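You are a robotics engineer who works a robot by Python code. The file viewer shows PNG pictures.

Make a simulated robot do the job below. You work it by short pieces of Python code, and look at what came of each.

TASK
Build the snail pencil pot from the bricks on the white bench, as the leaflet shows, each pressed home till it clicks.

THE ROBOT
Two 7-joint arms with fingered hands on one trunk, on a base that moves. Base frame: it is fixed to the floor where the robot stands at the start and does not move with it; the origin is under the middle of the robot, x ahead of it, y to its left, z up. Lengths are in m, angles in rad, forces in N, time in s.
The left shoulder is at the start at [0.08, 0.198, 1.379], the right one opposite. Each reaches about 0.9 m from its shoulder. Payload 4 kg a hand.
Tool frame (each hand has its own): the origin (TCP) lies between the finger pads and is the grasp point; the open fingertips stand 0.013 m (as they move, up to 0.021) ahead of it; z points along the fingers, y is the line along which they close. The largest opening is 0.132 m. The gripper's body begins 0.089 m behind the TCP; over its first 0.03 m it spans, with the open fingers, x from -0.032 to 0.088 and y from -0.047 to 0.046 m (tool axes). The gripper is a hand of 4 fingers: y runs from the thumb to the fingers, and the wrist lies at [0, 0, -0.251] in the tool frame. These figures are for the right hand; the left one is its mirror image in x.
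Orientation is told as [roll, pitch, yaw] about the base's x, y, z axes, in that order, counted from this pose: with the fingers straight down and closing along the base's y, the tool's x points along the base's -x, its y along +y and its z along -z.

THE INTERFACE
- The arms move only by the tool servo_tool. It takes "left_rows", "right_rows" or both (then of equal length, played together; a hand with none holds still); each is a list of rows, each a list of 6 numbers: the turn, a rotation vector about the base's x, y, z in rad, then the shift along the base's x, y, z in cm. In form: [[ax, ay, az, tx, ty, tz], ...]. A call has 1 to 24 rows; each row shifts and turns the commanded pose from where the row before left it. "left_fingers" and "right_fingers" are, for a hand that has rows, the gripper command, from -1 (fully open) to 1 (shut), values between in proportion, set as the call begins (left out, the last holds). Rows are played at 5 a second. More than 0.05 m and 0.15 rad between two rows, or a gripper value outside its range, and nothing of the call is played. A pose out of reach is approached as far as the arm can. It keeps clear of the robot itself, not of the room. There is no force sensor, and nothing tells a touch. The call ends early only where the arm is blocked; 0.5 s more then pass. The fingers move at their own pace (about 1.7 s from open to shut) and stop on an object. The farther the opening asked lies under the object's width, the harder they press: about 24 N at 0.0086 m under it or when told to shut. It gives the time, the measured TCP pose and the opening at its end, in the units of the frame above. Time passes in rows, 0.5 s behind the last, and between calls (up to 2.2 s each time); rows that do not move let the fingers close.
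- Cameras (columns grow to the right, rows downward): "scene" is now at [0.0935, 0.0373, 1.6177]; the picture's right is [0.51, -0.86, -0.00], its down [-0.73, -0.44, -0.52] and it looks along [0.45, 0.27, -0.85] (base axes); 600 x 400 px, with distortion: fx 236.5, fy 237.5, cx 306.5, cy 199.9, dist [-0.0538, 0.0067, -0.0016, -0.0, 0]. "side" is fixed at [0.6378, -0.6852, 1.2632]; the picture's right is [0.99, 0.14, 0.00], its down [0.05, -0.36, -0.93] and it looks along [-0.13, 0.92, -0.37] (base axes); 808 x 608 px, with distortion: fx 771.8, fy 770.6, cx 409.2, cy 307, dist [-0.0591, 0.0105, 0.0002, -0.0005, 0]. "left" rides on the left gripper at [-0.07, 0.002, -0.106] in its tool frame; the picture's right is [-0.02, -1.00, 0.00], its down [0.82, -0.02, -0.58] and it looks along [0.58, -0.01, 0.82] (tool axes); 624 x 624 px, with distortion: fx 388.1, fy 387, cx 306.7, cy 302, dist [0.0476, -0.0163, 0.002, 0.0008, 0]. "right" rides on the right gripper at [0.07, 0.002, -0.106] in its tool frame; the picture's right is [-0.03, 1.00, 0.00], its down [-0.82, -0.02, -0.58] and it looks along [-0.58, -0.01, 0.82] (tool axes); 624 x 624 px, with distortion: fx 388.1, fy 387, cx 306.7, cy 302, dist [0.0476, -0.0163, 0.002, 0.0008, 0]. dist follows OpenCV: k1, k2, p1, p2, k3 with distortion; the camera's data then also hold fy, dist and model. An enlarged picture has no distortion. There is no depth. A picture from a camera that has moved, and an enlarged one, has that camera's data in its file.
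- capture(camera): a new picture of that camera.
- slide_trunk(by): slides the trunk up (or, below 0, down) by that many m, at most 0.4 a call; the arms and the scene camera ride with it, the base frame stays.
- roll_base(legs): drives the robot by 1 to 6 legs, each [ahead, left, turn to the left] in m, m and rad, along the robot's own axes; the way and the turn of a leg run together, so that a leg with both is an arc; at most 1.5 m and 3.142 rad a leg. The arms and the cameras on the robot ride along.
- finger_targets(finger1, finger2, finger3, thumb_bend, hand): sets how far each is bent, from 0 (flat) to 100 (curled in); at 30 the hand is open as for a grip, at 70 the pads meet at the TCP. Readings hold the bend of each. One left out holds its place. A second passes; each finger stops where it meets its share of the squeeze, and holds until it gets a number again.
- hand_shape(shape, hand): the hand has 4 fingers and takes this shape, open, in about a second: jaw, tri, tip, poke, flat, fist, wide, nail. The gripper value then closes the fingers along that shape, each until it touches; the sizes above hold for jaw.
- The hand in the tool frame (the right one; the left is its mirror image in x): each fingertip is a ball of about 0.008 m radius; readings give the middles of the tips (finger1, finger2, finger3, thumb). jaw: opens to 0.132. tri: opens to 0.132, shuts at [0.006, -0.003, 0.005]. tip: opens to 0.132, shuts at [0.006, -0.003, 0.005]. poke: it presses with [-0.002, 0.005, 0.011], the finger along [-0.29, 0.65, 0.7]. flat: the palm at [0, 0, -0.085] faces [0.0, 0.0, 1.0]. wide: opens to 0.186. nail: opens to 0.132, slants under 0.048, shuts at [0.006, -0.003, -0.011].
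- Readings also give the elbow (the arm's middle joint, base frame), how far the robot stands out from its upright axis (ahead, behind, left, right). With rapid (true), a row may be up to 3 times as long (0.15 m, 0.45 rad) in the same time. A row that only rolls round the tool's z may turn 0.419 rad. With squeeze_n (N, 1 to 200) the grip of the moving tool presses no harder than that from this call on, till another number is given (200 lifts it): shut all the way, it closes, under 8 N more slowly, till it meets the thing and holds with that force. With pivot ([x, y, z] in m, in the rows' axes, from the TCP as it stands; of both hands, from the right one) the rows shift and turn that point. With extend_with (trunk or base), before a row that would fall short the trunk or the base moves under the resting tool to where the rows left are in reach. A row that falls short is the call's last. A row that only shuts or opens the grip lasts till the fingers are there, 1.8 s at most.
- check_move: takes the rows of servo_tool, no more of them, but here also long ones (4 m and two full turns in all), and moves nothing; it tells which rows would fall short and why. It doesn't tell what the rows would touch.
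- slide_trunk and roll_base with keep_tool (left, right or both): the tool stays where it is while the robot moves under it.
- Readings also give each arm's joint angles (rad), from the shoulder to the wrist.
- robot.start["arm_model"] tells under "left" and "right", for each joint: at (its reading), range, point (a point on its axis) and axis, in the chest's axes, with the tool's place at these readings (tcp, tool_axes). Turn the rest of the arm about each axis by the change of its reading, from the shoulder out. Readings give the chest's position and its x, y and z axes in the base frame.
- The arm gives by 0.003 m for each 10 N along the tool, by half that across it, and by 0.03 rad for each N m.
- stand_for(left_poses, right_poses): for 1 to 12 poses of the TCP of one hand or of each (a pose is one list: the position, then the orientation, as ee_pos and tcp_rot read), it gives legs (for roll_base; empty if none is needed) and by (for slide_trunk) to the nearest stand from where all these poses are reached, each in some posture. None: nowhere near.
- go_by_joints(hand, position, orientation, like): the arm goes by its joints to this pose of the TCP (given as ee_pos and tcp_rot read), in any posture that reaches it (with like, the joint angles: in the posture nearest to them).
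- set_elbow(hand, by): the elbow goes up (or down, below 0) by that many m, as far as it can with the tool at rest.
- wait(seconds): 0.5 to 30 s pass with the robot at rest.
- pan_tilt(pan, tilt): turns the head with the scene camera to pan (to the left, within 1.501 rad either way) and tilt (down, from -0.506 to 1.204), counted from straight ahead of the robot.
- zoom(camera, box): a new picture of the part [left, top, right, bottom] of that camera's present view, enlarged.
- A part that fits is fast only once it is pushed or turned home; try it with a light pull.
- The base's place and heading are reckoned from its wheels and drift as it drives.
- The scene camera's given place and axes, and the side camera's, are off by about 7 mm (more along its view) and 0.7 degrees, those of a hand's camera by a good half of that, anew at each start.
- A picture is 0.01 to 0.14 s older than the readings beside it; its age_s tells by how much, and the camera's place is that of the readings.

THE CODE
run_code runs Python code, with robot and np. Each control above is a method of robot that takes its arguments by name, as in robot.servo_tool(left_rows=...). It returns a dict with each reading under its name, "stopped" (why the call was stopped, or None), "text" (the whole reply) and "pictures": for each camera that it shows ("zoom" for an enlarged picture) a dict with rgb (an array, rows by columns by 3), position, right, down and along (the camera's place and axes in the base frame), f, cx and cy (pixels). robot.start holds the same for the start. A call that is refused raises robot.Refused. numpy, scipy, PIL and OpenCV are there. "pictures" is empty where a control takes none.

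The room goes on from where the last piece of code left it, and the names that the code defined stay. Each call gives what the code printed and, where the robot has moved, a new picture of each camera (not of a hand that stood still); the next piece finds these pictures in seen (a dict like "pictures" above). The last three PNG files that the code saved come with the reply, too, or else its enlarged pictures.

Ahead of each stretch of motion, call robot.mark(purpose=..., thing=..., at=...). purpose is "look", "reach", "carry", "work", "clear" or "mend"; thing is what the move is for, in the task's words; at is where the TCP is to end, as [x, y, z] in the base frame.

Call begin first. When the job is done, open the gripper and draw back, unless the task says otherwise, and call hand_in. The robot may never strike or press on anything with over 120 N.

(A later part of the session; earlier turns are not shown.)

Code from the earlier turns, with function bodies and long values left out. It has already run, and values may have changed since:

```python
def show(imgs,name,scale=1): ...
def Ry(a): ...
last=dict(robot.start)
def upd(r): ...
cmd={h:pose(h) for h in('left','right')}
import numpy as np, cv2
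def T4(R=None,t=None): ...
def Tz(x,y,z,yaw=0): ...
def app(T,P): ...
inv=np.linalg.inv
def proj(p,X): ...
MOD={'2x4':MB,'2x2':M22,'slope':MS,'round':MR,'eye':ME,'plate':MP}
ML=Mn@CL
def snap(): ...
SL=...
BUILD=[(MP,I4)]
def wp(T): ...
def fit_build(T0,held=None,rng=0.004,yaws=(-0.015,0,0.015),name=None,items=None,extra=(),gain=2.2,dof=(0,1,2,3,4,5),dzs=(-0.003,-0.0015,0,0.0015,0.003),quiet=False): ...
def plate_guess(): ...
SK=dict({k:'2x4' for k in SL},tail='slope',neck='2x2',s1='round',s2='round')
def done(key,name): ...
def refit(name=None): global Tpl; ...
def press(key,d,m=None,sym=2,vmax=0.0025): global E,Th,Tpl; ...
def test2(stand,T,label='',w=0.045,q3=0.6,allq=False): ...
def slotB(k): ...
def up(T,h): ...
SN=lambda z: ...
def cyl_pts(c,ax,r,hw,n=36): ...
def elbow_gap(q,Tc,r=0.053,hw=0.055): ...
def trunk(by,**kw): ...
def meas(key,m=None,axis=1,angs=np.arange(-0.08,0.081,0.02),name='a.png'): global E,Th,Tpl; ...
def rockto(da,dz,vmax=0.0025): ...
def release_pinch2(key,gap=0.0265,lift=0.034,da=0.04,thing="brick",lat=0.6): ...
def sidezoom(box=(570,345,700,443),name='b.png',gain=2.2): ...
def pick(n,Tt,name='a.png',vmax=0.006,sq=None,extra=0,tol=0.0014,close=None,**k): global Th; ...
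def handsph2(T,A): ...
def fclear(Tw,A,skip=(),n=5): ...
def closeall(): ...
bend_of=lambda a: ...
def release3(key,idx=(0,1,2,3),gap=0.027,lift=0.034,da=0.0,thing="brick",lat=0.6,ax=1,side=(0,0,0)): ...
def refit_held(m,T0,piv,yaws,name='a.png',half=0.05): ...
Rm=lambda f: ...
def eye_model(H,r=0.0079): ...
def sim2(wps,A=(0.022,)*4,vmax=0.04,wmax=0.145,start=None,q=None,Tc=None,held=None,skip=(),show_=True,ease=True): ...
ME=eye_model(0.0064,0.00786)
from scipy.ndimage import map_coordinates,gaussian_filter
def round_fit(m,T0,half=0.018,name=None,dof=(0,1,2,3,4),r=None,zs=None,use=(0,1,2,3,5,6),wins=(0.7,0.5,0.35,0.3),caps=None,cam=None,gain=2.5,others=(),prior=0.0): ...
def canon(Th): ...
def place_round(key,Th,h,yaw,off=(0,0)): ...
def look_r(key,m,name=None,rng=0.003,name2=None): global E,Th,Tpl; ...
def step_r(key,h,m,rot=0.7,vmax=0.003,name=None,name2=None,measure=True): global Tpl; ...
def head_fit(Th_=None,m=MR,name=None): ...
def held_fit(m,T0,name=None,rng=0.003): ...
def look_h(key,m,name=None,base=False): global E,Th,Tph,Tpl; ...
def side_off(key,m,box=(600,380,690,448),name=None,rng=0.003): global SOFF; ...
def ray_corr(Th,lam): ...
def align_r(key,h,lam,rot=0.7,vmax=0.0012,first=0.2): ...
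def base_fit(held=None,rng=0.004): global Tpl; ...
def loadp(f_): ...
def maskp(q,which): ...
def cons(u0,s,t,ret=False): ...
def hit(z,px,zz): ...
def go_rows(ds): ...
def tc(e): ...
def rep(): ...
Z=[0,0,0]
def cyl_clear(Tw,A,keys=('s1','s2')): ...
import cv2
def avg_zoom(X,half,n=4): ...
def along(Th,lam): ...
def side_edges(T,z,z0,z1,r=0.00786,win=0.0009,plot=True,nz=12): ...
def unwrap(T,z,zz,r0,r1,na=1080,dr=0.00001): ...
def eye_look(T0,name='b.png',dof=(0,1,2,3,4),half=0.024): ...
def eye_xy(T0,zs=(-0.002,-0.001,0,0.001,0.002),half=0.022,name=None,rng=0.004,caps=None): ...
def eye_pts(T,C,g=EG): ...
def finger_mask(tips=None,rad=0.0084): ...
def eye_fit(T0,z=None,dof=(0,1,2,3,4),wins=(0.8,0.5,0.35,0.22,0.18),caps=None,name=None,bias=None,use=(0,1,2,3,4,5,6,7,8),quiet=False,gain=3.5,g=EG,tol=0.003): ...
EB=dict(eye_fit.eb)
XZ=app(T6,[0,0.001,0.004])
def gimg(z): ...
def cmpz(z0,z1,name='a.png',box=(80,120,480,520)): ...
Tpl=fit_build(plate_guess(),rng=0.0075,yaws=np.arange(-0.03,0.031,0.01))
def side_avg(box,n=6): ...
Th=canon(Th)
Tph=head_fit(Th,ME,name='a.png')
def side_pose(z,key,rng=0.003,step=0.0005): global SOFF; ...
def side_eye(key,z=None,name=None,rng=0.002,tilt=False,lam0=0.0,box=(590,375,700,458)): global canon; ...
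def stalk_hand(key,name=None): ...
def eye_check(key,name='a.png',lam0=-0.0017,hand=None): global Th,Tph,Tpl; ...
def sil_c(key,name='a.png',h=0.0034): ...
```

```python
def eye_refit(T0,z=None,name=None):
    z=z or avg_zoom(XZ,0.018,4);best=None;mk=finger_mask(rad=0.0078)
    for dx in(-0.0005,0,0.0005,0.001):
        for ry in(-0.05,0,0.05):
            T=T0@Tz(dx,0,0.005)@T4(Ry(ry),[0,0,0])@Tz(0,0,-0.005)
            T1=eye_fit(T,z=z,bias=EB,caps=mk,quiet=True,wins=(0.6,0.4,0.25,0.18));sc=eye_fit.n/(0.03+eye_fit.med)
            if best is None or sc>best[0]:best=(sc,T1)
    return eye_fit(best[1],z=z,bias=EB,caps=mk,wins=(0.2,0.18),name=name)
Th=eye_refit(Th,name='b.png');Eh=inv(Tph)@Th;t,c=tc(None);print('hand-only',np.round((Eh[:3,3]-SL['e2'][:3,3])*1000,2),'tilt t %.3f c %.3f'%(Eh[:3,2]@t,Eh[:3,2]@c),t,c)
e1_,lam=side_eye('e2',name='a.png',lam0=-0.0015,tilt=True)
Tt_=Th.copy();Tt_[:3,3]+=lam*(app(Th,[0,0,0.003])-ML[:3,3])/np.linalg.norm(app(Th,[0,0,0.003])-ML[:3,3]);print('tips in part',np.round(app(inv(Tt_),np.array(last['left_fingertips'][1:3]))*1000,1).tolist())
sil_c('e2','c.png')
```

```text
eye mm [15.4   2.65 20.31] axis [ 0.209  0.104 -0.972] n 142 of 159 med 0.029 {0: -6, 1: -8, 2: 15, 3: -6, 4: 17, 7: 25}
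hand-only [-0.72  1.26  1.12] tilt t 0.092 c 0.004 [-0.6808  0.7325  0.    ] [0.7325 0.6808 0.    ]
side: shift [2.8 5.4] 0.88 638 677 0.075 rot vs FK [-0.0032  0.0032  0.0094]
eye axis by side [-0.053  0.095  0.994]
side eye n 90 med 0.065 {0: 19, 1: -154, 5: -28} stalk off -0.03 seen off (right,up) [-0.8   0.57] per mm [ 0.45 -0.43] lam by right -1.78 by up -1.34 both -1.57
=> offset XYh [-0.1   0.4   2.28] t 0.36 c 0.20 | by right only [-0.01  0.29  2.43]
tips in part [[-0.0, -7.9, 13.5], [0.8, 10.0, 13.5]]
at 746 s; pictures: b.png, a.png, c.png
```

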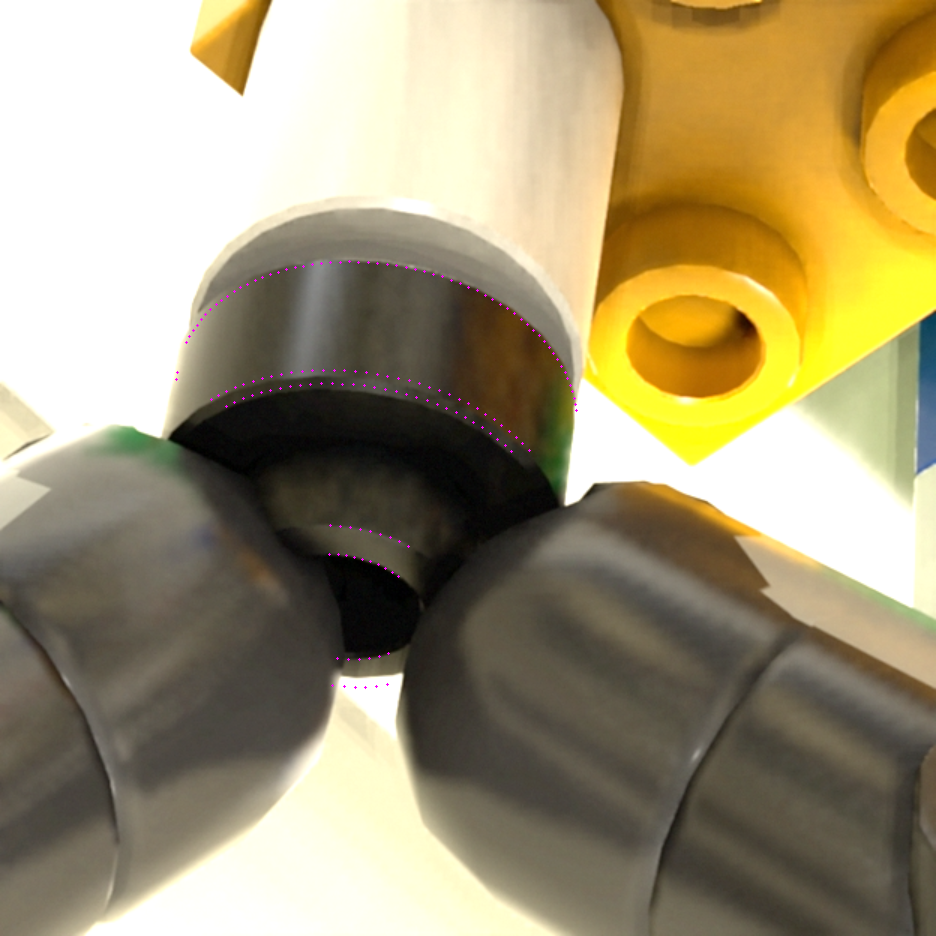

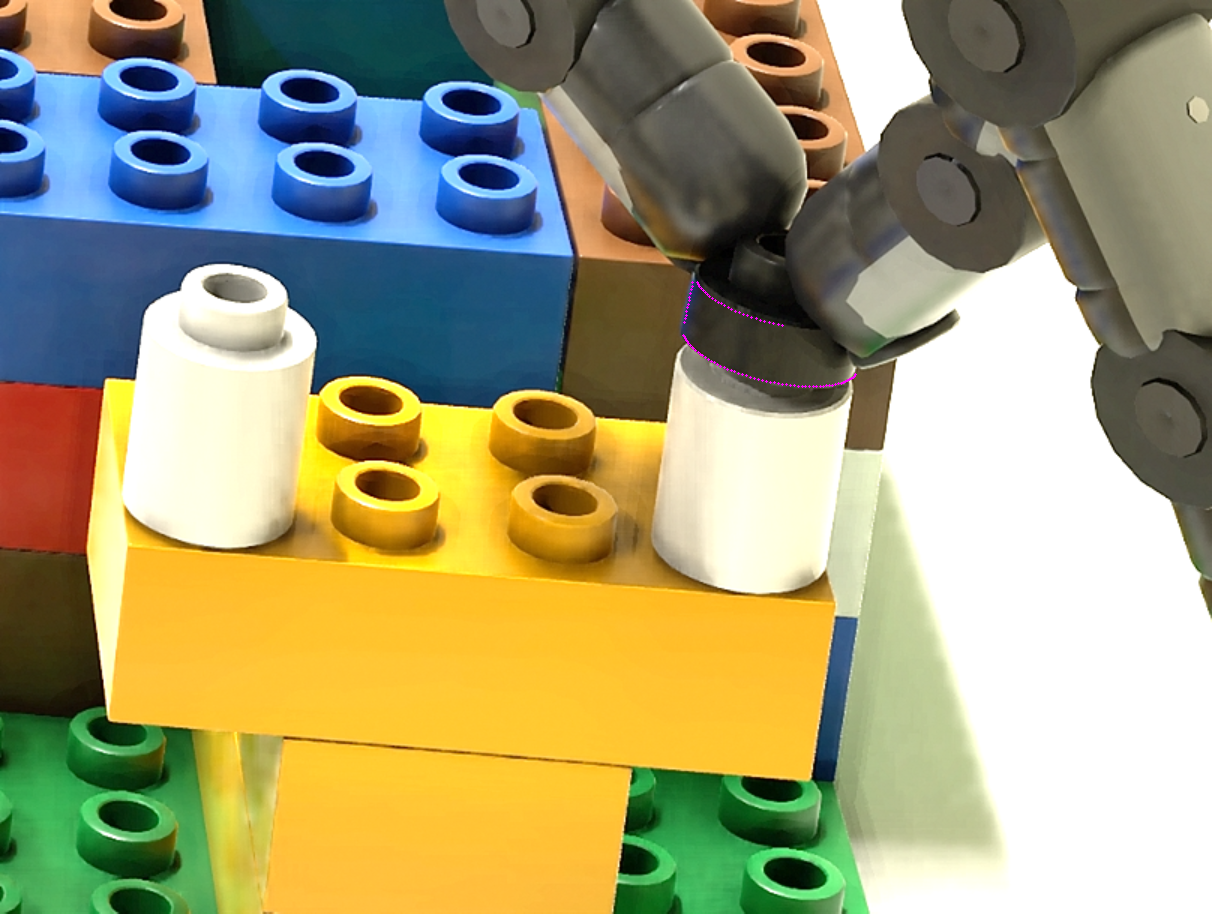

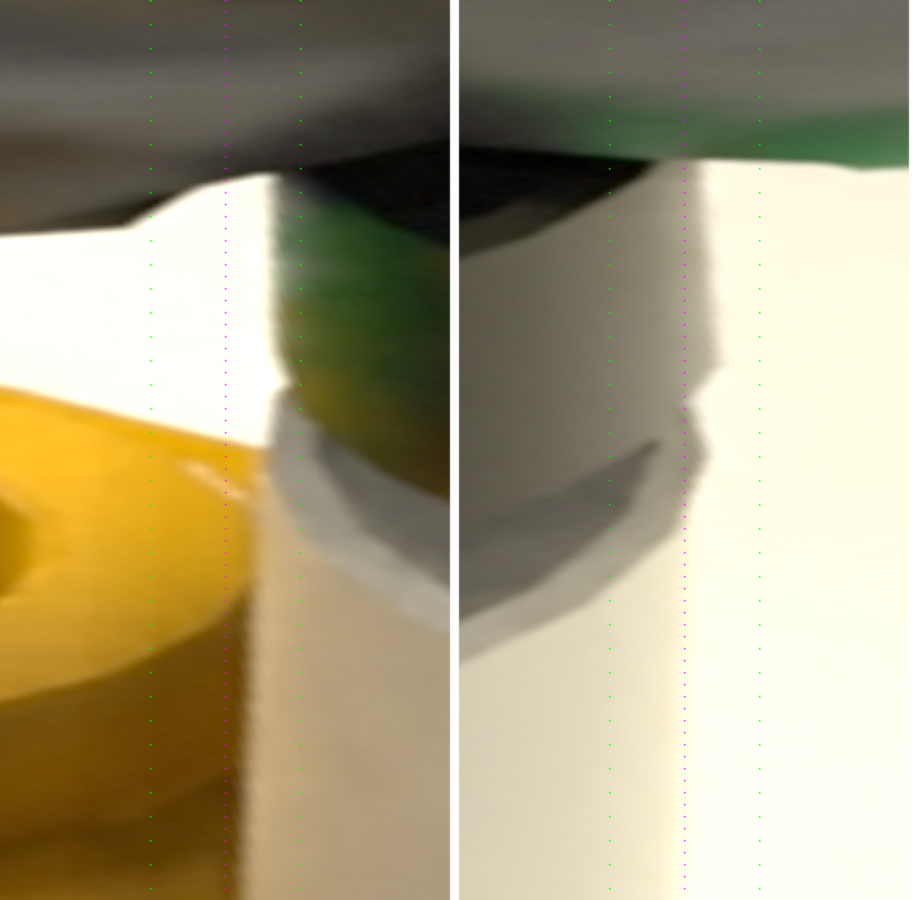

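```python
go_rows([[0.0002,-0.0003,-0.0001],[0.0002,-0.0003,-0.0004],[0,0,-0.0007],[0,0,-0.0007],[0,0,-0.0005],Z,Z,Z])
def eye_state(key,lam0=-0.0015):
    global Th,Tph,Tpl
    snap();Th=eye_refit(Th,name='b.png');print(last['left_fingertips'][1:3])
    Tpl=fit_build(plate_guess(),held=(ME,Th),rng=0.003,quiet=True,yaws=(0,),dzs=(-0.0015,0,0.0015),items=[it for it in BUILD if not any(it[1] is SL[k] for k in('head','neck','s1','s2','e1','e2'))],extra=[(MOD[SK[k]],plate_guess()@SL[k]) for k in('head','neck','s1','s2')])
    Tph=head_fit(Th,ME);Eh=inv(Tph)@Th;t,c=tc(None);print('hand-only',np.round((Eh[:3,3]-SL[key][:3,3])*1000,2),'tilt t %.3f c %.3f'%(Eh[:3,2]@t,Eh[:3,2]@c))
    return side_eye(key,name='a.png',lam0=lam0,tilt=True)
e1_,lam=eye_state('e2')
```

```text
t 748.2 err mm [ 0.6 -0.5  1.8]
eye mm [15.01  3.29 20.24] axis [ 0.172  0.135 -0.976] n 170 of 178 med 0.029 {0: 9, 1: -17, 2: 5, 3: 15, 4: 15, 5: 29, 6: -12, 7: 17, 8: 17}
[[0.0183, 0.0121, 0.0079], [0.0185, -0.0049, 0.0037]]
head vs slot mm [-0.12  0.03  0.01] axis [0.0068 0.0039 1.    ] 472 489 0.052
hand-only [-0.42  1.07 -0.62] tilt t 0.049 c 0.033
side: shift [3.1 6. ] 0.79 627 669 0.067 rot vs FK [-0.0001  0.0072  0.007 ]
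eye axis by side [-0.005  0.076  0.997]
side eye n 94 med 0.105 {0: 60, 1: -125, 5: 4} stalk off 0.15 seen off (right,up) [-0.78  0.22] per mm [ 0.45 -0.43] lam by right -1.72 by up -0.52 both -1.15
=> offset XYh [0.03 0.43 0.23] t 0.29 c 0.31 | by right only [0.25 0.12 0.65]
at 748 s; pictures: scene, side, b.png, a.png
```

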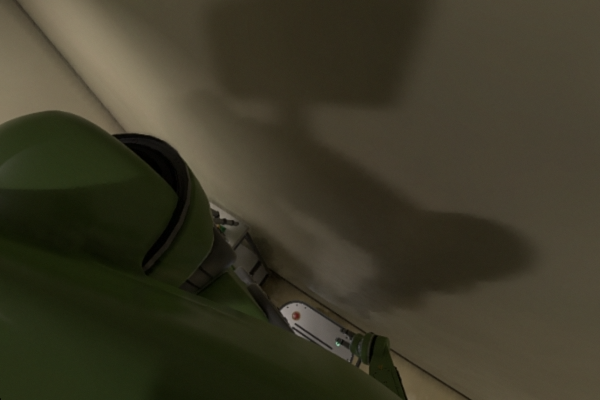

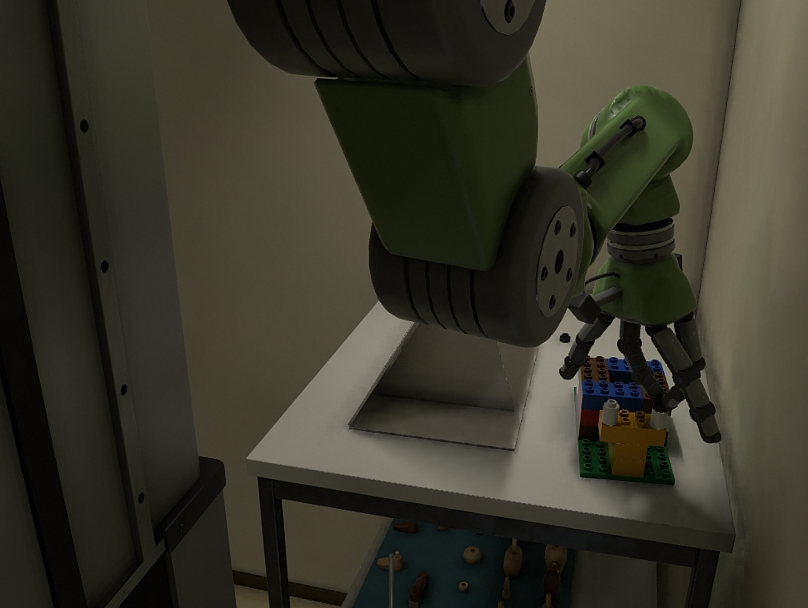

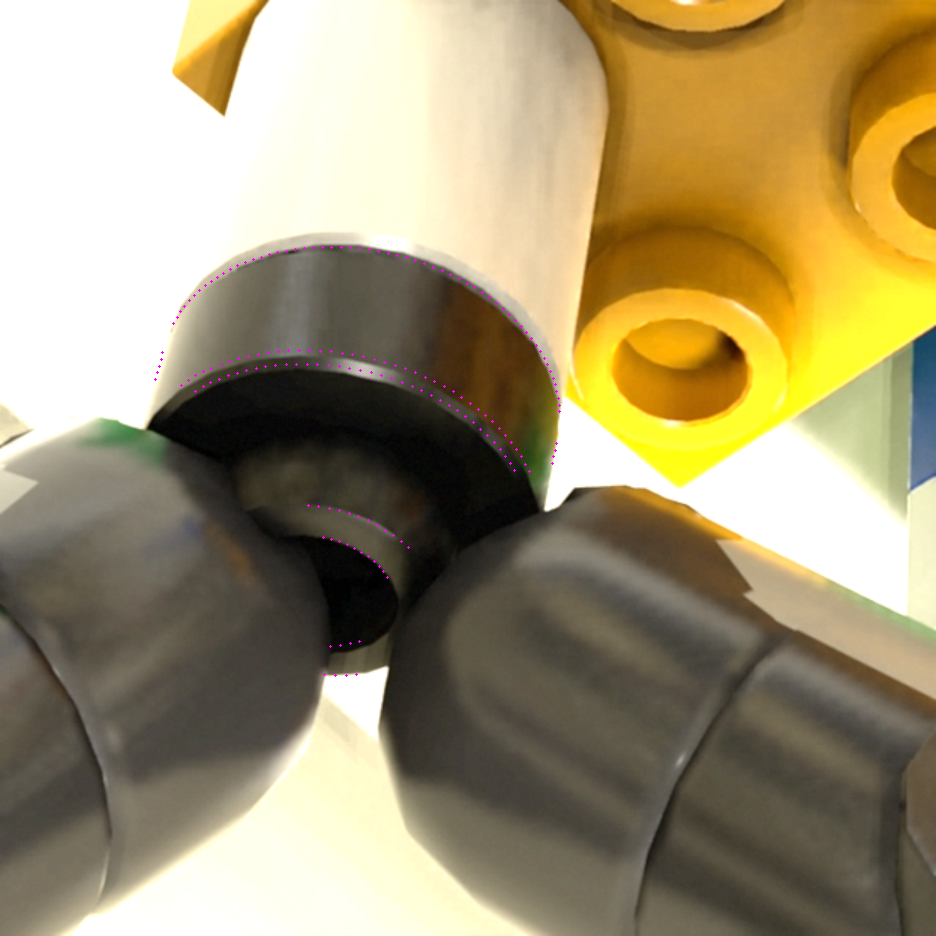

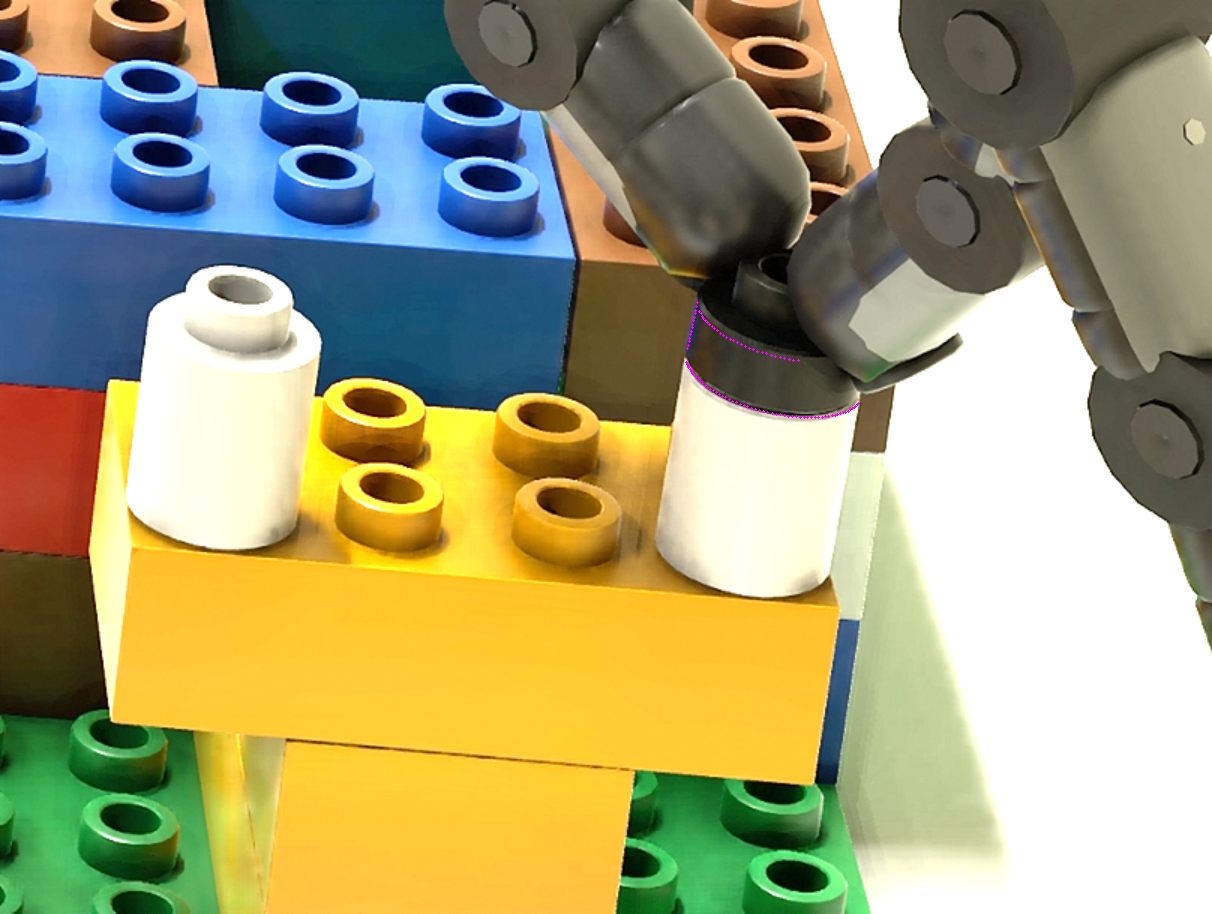

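```python
go_rows([[0,-0.0003,-0.0002],[0,-0.0003,-0.0003],[0,0,-0.0003],Z,Z,Z])
e1_,lam=eye_state('e2')
zs_=side_avg((635,380,685,418),8);show(cv2.resize(np.clip(255*(zs_['rgb']/255.*3.0)**0.8,0,255).astype(np.uint8),None,fx=1.2,fy=1.2),'c.png')
```

```text
t 749.4 err mm [ 1.1 -0.6  2.5]
eye mm [15.08  3.53 19.41] axis [ 0.099  0.129 -0.987] n 169 of 176 med 0.029 {0: -2, 1: -13, 2: 9, 3: -14, 4: 36, 5: 4, 6: -40, 7: 73, 8: -197}
[[0.0183, 0.0121, 0.0079], [0.0185, -0.0049, 0.0037]]
head vs slot mm [-0.12  0.04 -0.02] axis [0.0064 0.0044 1.    ] 470 489 0.055
hand-only [-0.13  0.76  0.18] tilt t -0.027 c 0.025
side: shift [3.  5.9] 0.85 623 665 0.069 rot vs FK [-0.0015  0.0057  0.0077]
eye axis by side [0.044 0.031 0.999]
side eye n 99 med 0.112 {0: 92, 1: -120, 5: 0} stalk off 0.11 seen off (right,up) [-0.43 -0.07] per mm [ 0.46 -0.43] lam by right -0.95 by up 0.16 both -0.43
=> offset XYh [0.04 0.52 0.5 ] t 0.35 c 0.39 | by right only [0.24 0.24 0.88]
at 749 s; pictures: scene, side, b.png, a.png, c.png
```

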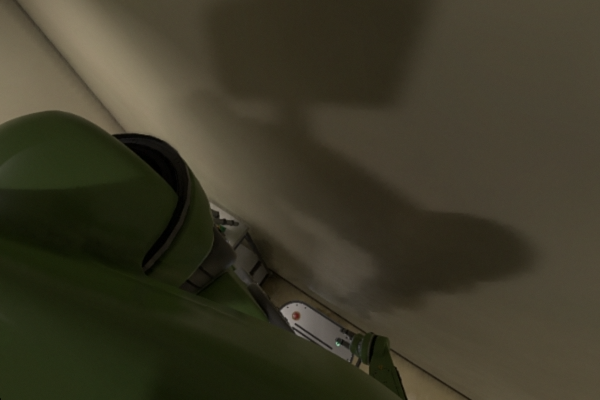

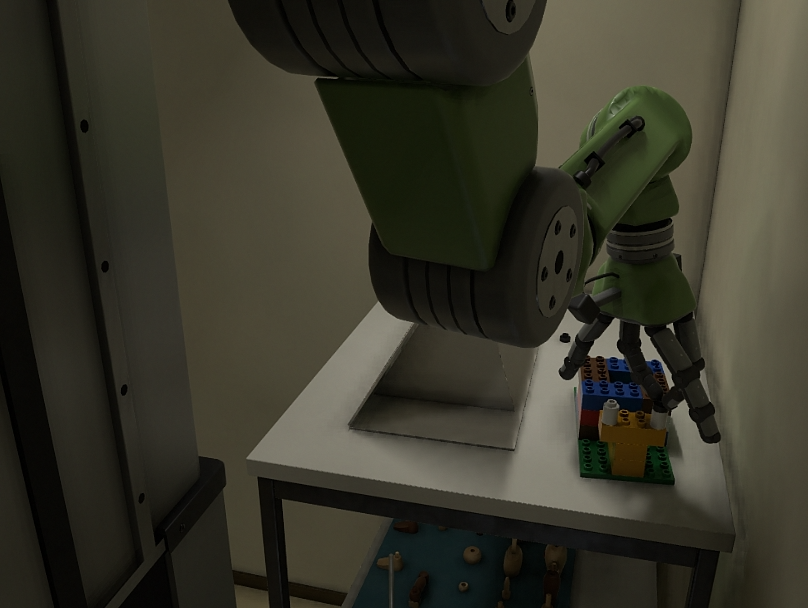

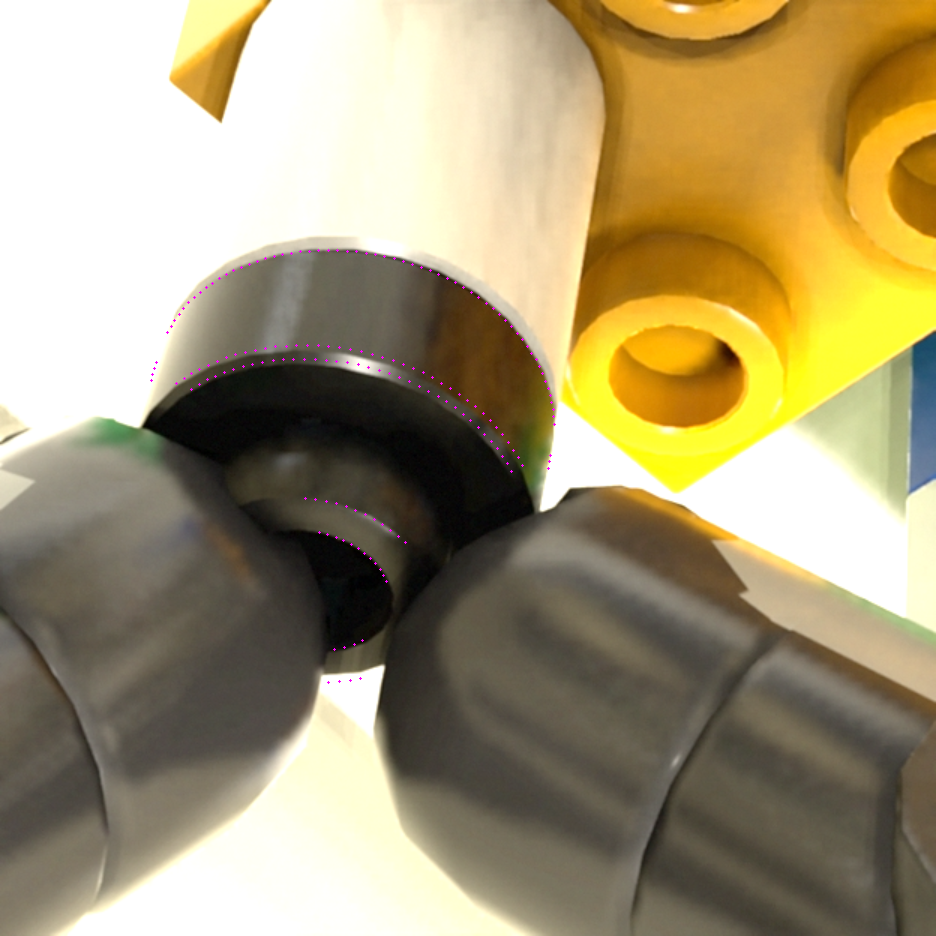

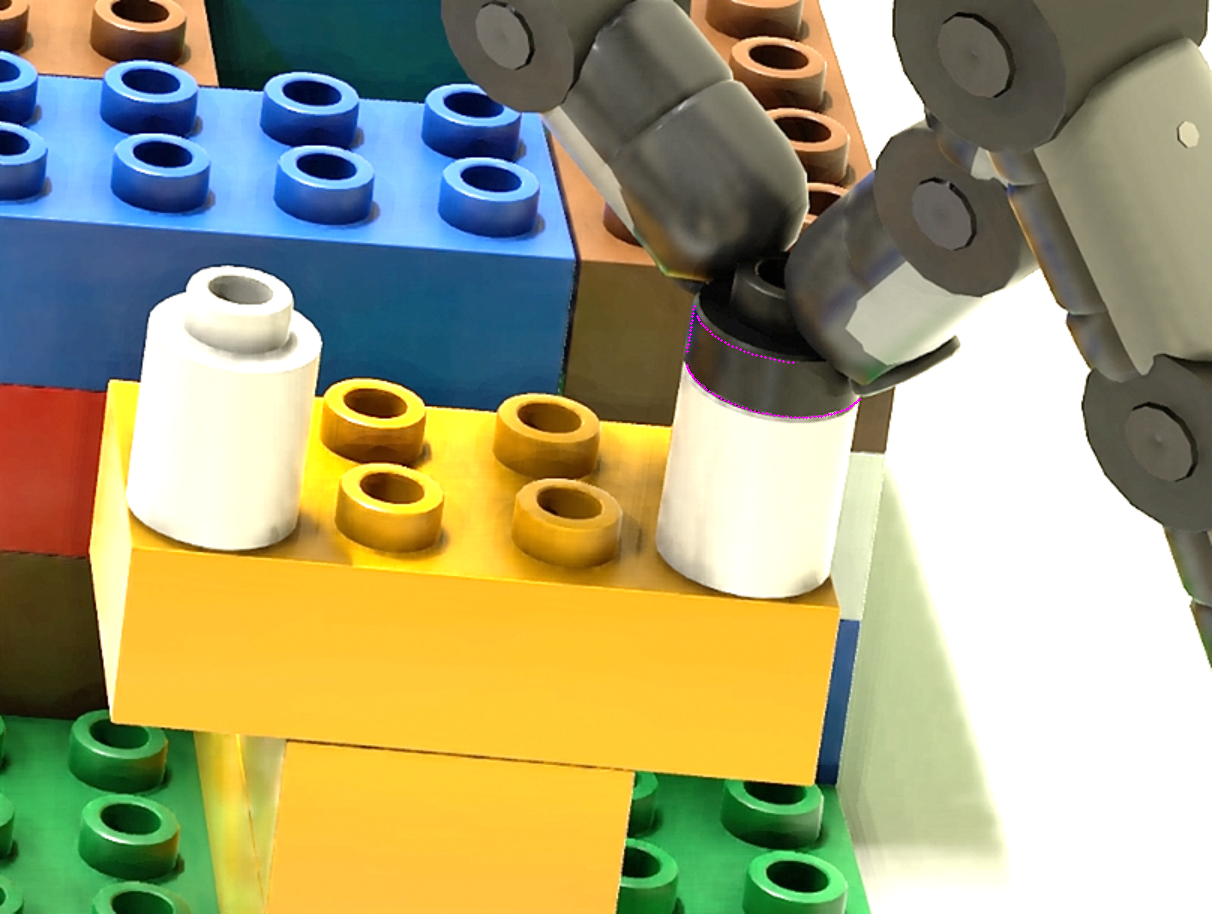

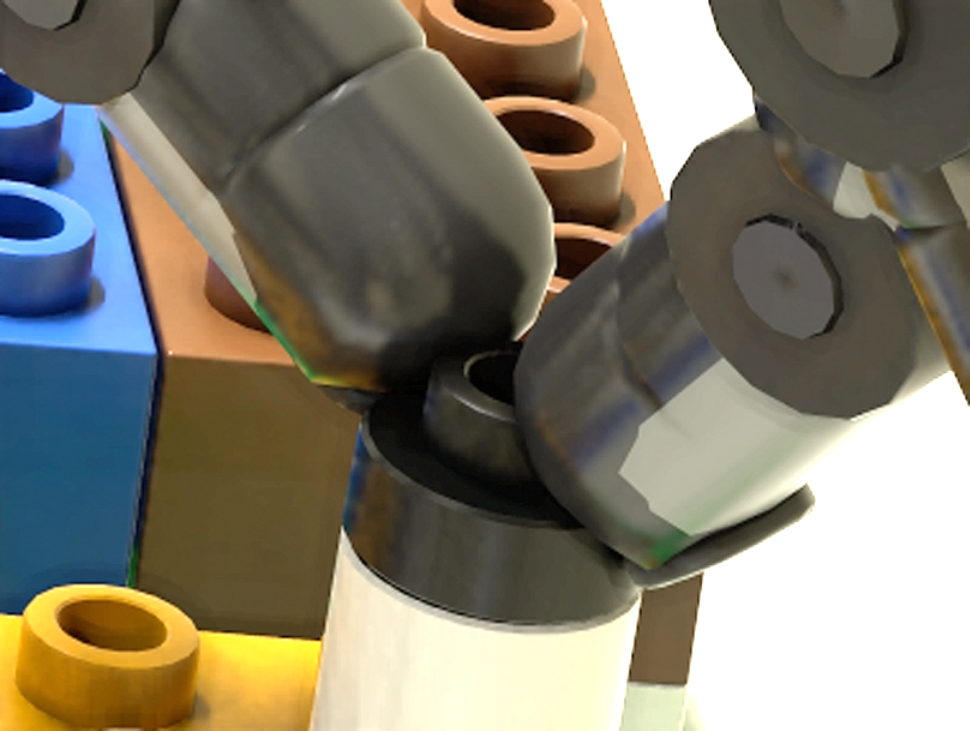

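```python
robot.mark(purpose='work',thing='black round plate (eye)',at=[float(x) for x in cmd['left'][0]+[0,0,0.0048]])
go_rows([[0,0.0002,0.0012],[0,0.0002,0.0012],[0,0.0002,0.0012],[0,0,0.0008],[0,0,0.0004],Z,Z,Z])
e1_,lam=eye_state('e2',lam0=-0.001)
zs_=side_avg((635,380,685,418),8);show(cv2.resize(np.clip(255*(zs_['rgb']/255.*3.0)**0.8,0,255).astype(np.uint8),None,fx=1.2,fy=1.2),'c.png')
```

```text
t 751.1 err mm [ 0.2 -2.5 -0.6]
eye mm [15.18  3.64 20.74] axis [ 0.085  0.132 -0.988] n 167 of 172 med 0.028 {0: -4, 1: -3, 2: 19, 3: -28, 4: 41, 5: -5, 6: -24, 7: 66}
[[0.0183, 0.0121, 0.0079], [0.0184, -0.004, 0.005]]
head vs slot mm [-0.11  0.01 -0.  ] axis [0.0059 0.0039 1.    ] 476 493 0.052
hand-only [-0.2   0.84  0.17] tilt t -0.033 c 0.029
side: shift [3.1 6.2] 0.84 619 653 0.071 rot vs FK [0.0016 0.0033 0.0093]
eye axis by side [0.049 0.018 0.999]
side eye n 102 med 0.100 {0: 115, 1: -100, 5: -34} stalk off 0.14 seen off (right,up) [-0.5   0.02] per mm [ 0.45 -0.44] lam by right -1.11 by up -0.05 both -0.60
=> offset XYh [0.04 0.51 0.62] t 0.35 c 0.37 | by right only [0.23 0.23 1.  ]
at 751 s; pictures: scene, side, b.png, a.png, c.png
```

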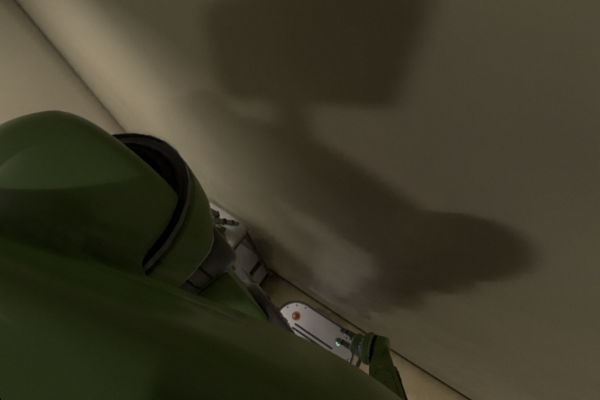

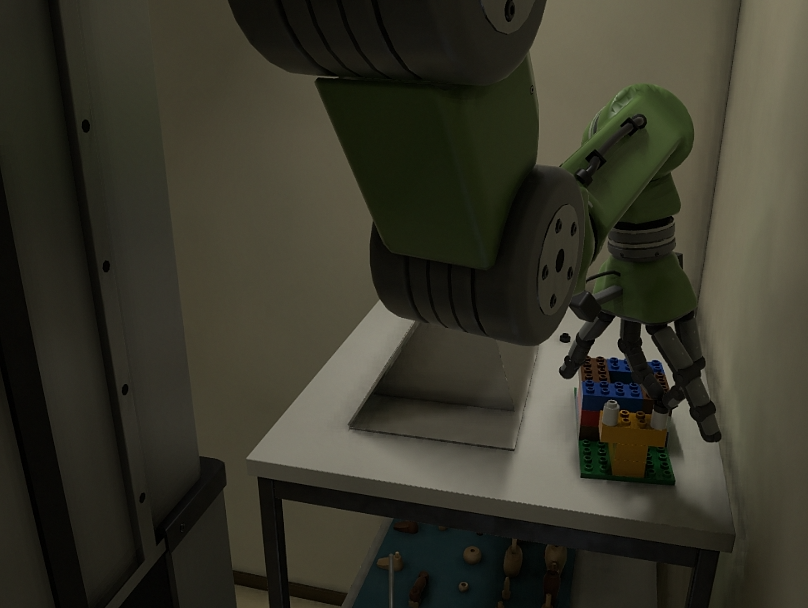

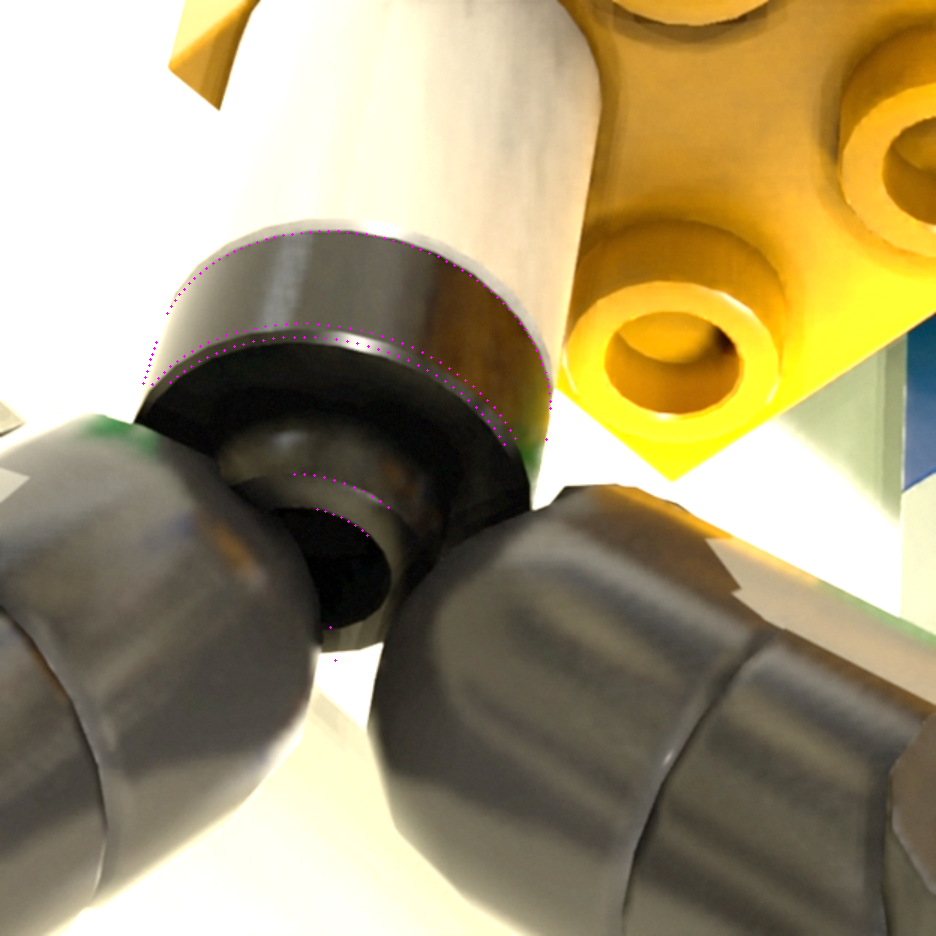

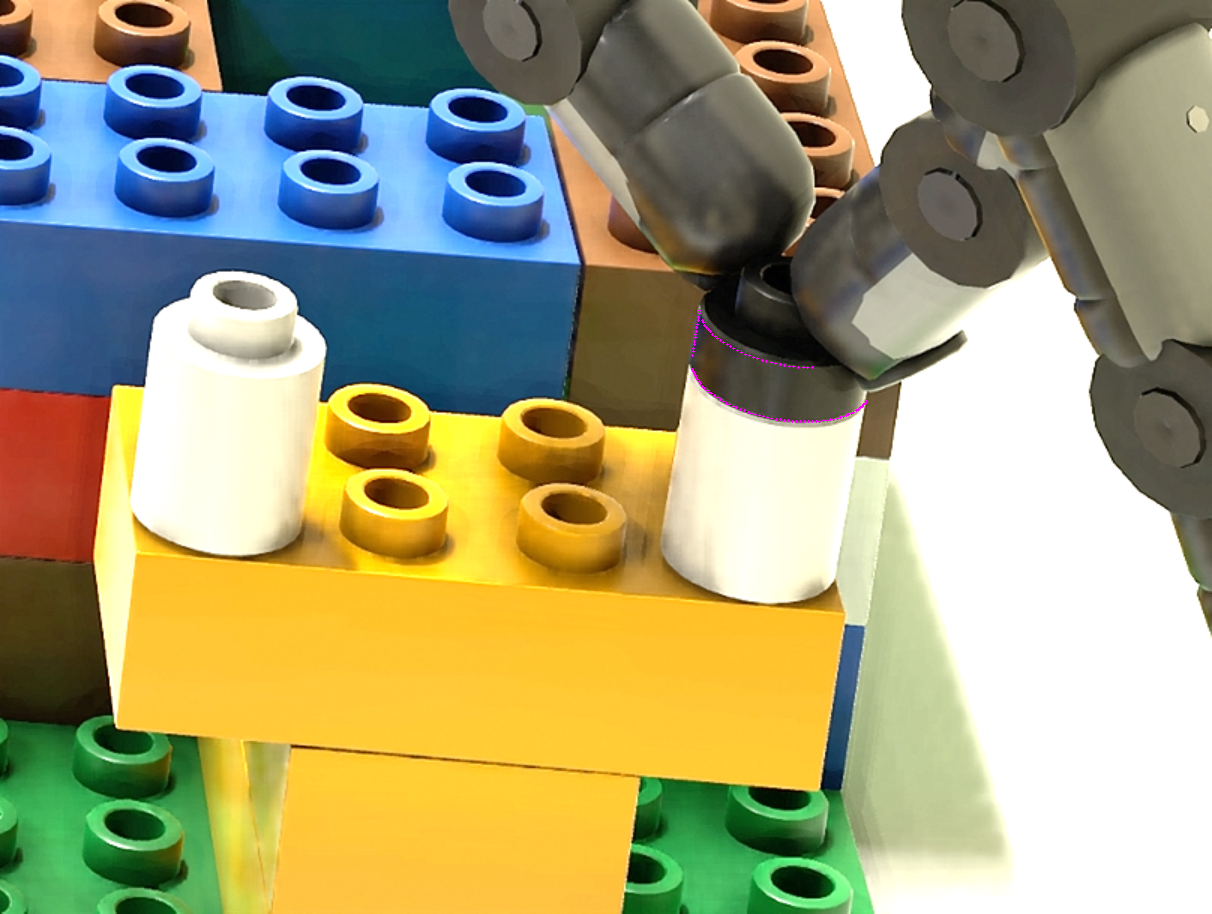

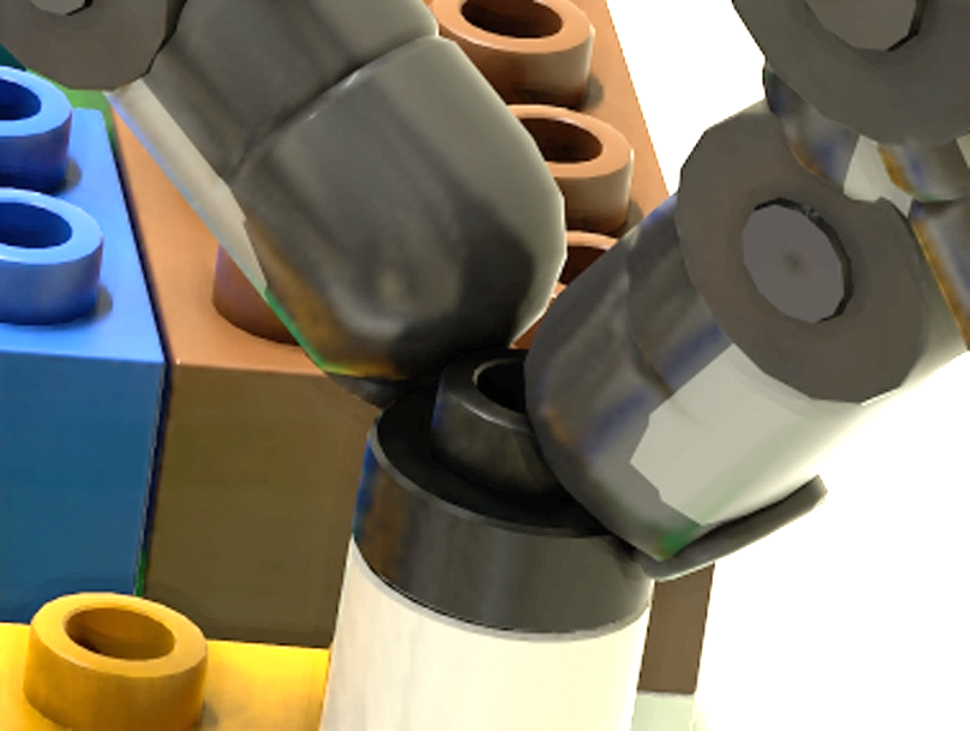

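```python
robot.mark(purpose='clear',thing='black round plate (eye)',at=[float(x) for x in cmd['left'][0]+[0,0,0.025]])
r=upd(robot.finger_targets(hand='left',finger2=61,finger3=61));print(r['left_fingertips'],r['stopped'])
go_rows([[0,0,0.003],[0,0,0.006],[0,0,0.008],[0,0,0.008],Z,Z,Z])
done('e2','black2');snap()
base_fit();Tph=head_fit(None)
Te=eye_fit(canon(Tph@SL['e2']),bias=EB,name='b.png',caps=finger_mask());Eh=inv(Tph)@Te;print('eye hand-only',np.round((Eh[:3,3]-SL['e2'][:3,3])*1000,2),np.round(Eh[:3,2],3))
zs_=side_avg((592,385,692,460),8);show(cv2.resize(np.clip(255*(zs_['rgb']/255.*2.4)**0.8,0,255).astype(np.uint8),None,fx=1.5,fy=1.5),'c.png')
sil_c('e2','a.png')
```

```text
[[-0.0173, 0.0866, -0.0012], [0.0179, 0.0227, 0.0062], [0.0176, -0.0191, 0.0044], [-0.0185, -0.0918, -0.0038]] None
t 753.9 err mm [ 0.3 -1.7  0.2]
build fit: moved mm [ 2.77 -0.82  0.19] rot [-0.0054 -0.008  -0.001 ] 2.06 4 3665 3884 0.087 
plate at [0.3931 0.1606] -1.4668 z 0.7985
head vs slot mm [-0.05 -0.    0.05] axis [0.0068 0.0036 1.    ] 486 502 0.051
eye mm [13.64  1.32 47.31] axis [ 0.1    0.129 -0.987] n 241 of 272 med 0.029 {0: -25, 1: 43, 2: 0, 3: -26, 4: 8, 5: 45, 6: 20, 7: -13, 8: -30}
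eye hand-only [-0.72  1.57 -1.41] [0.031 0.003 1.   ]
at 754 s; pictures: scene, left, side, b.png, c.png, a.png
```

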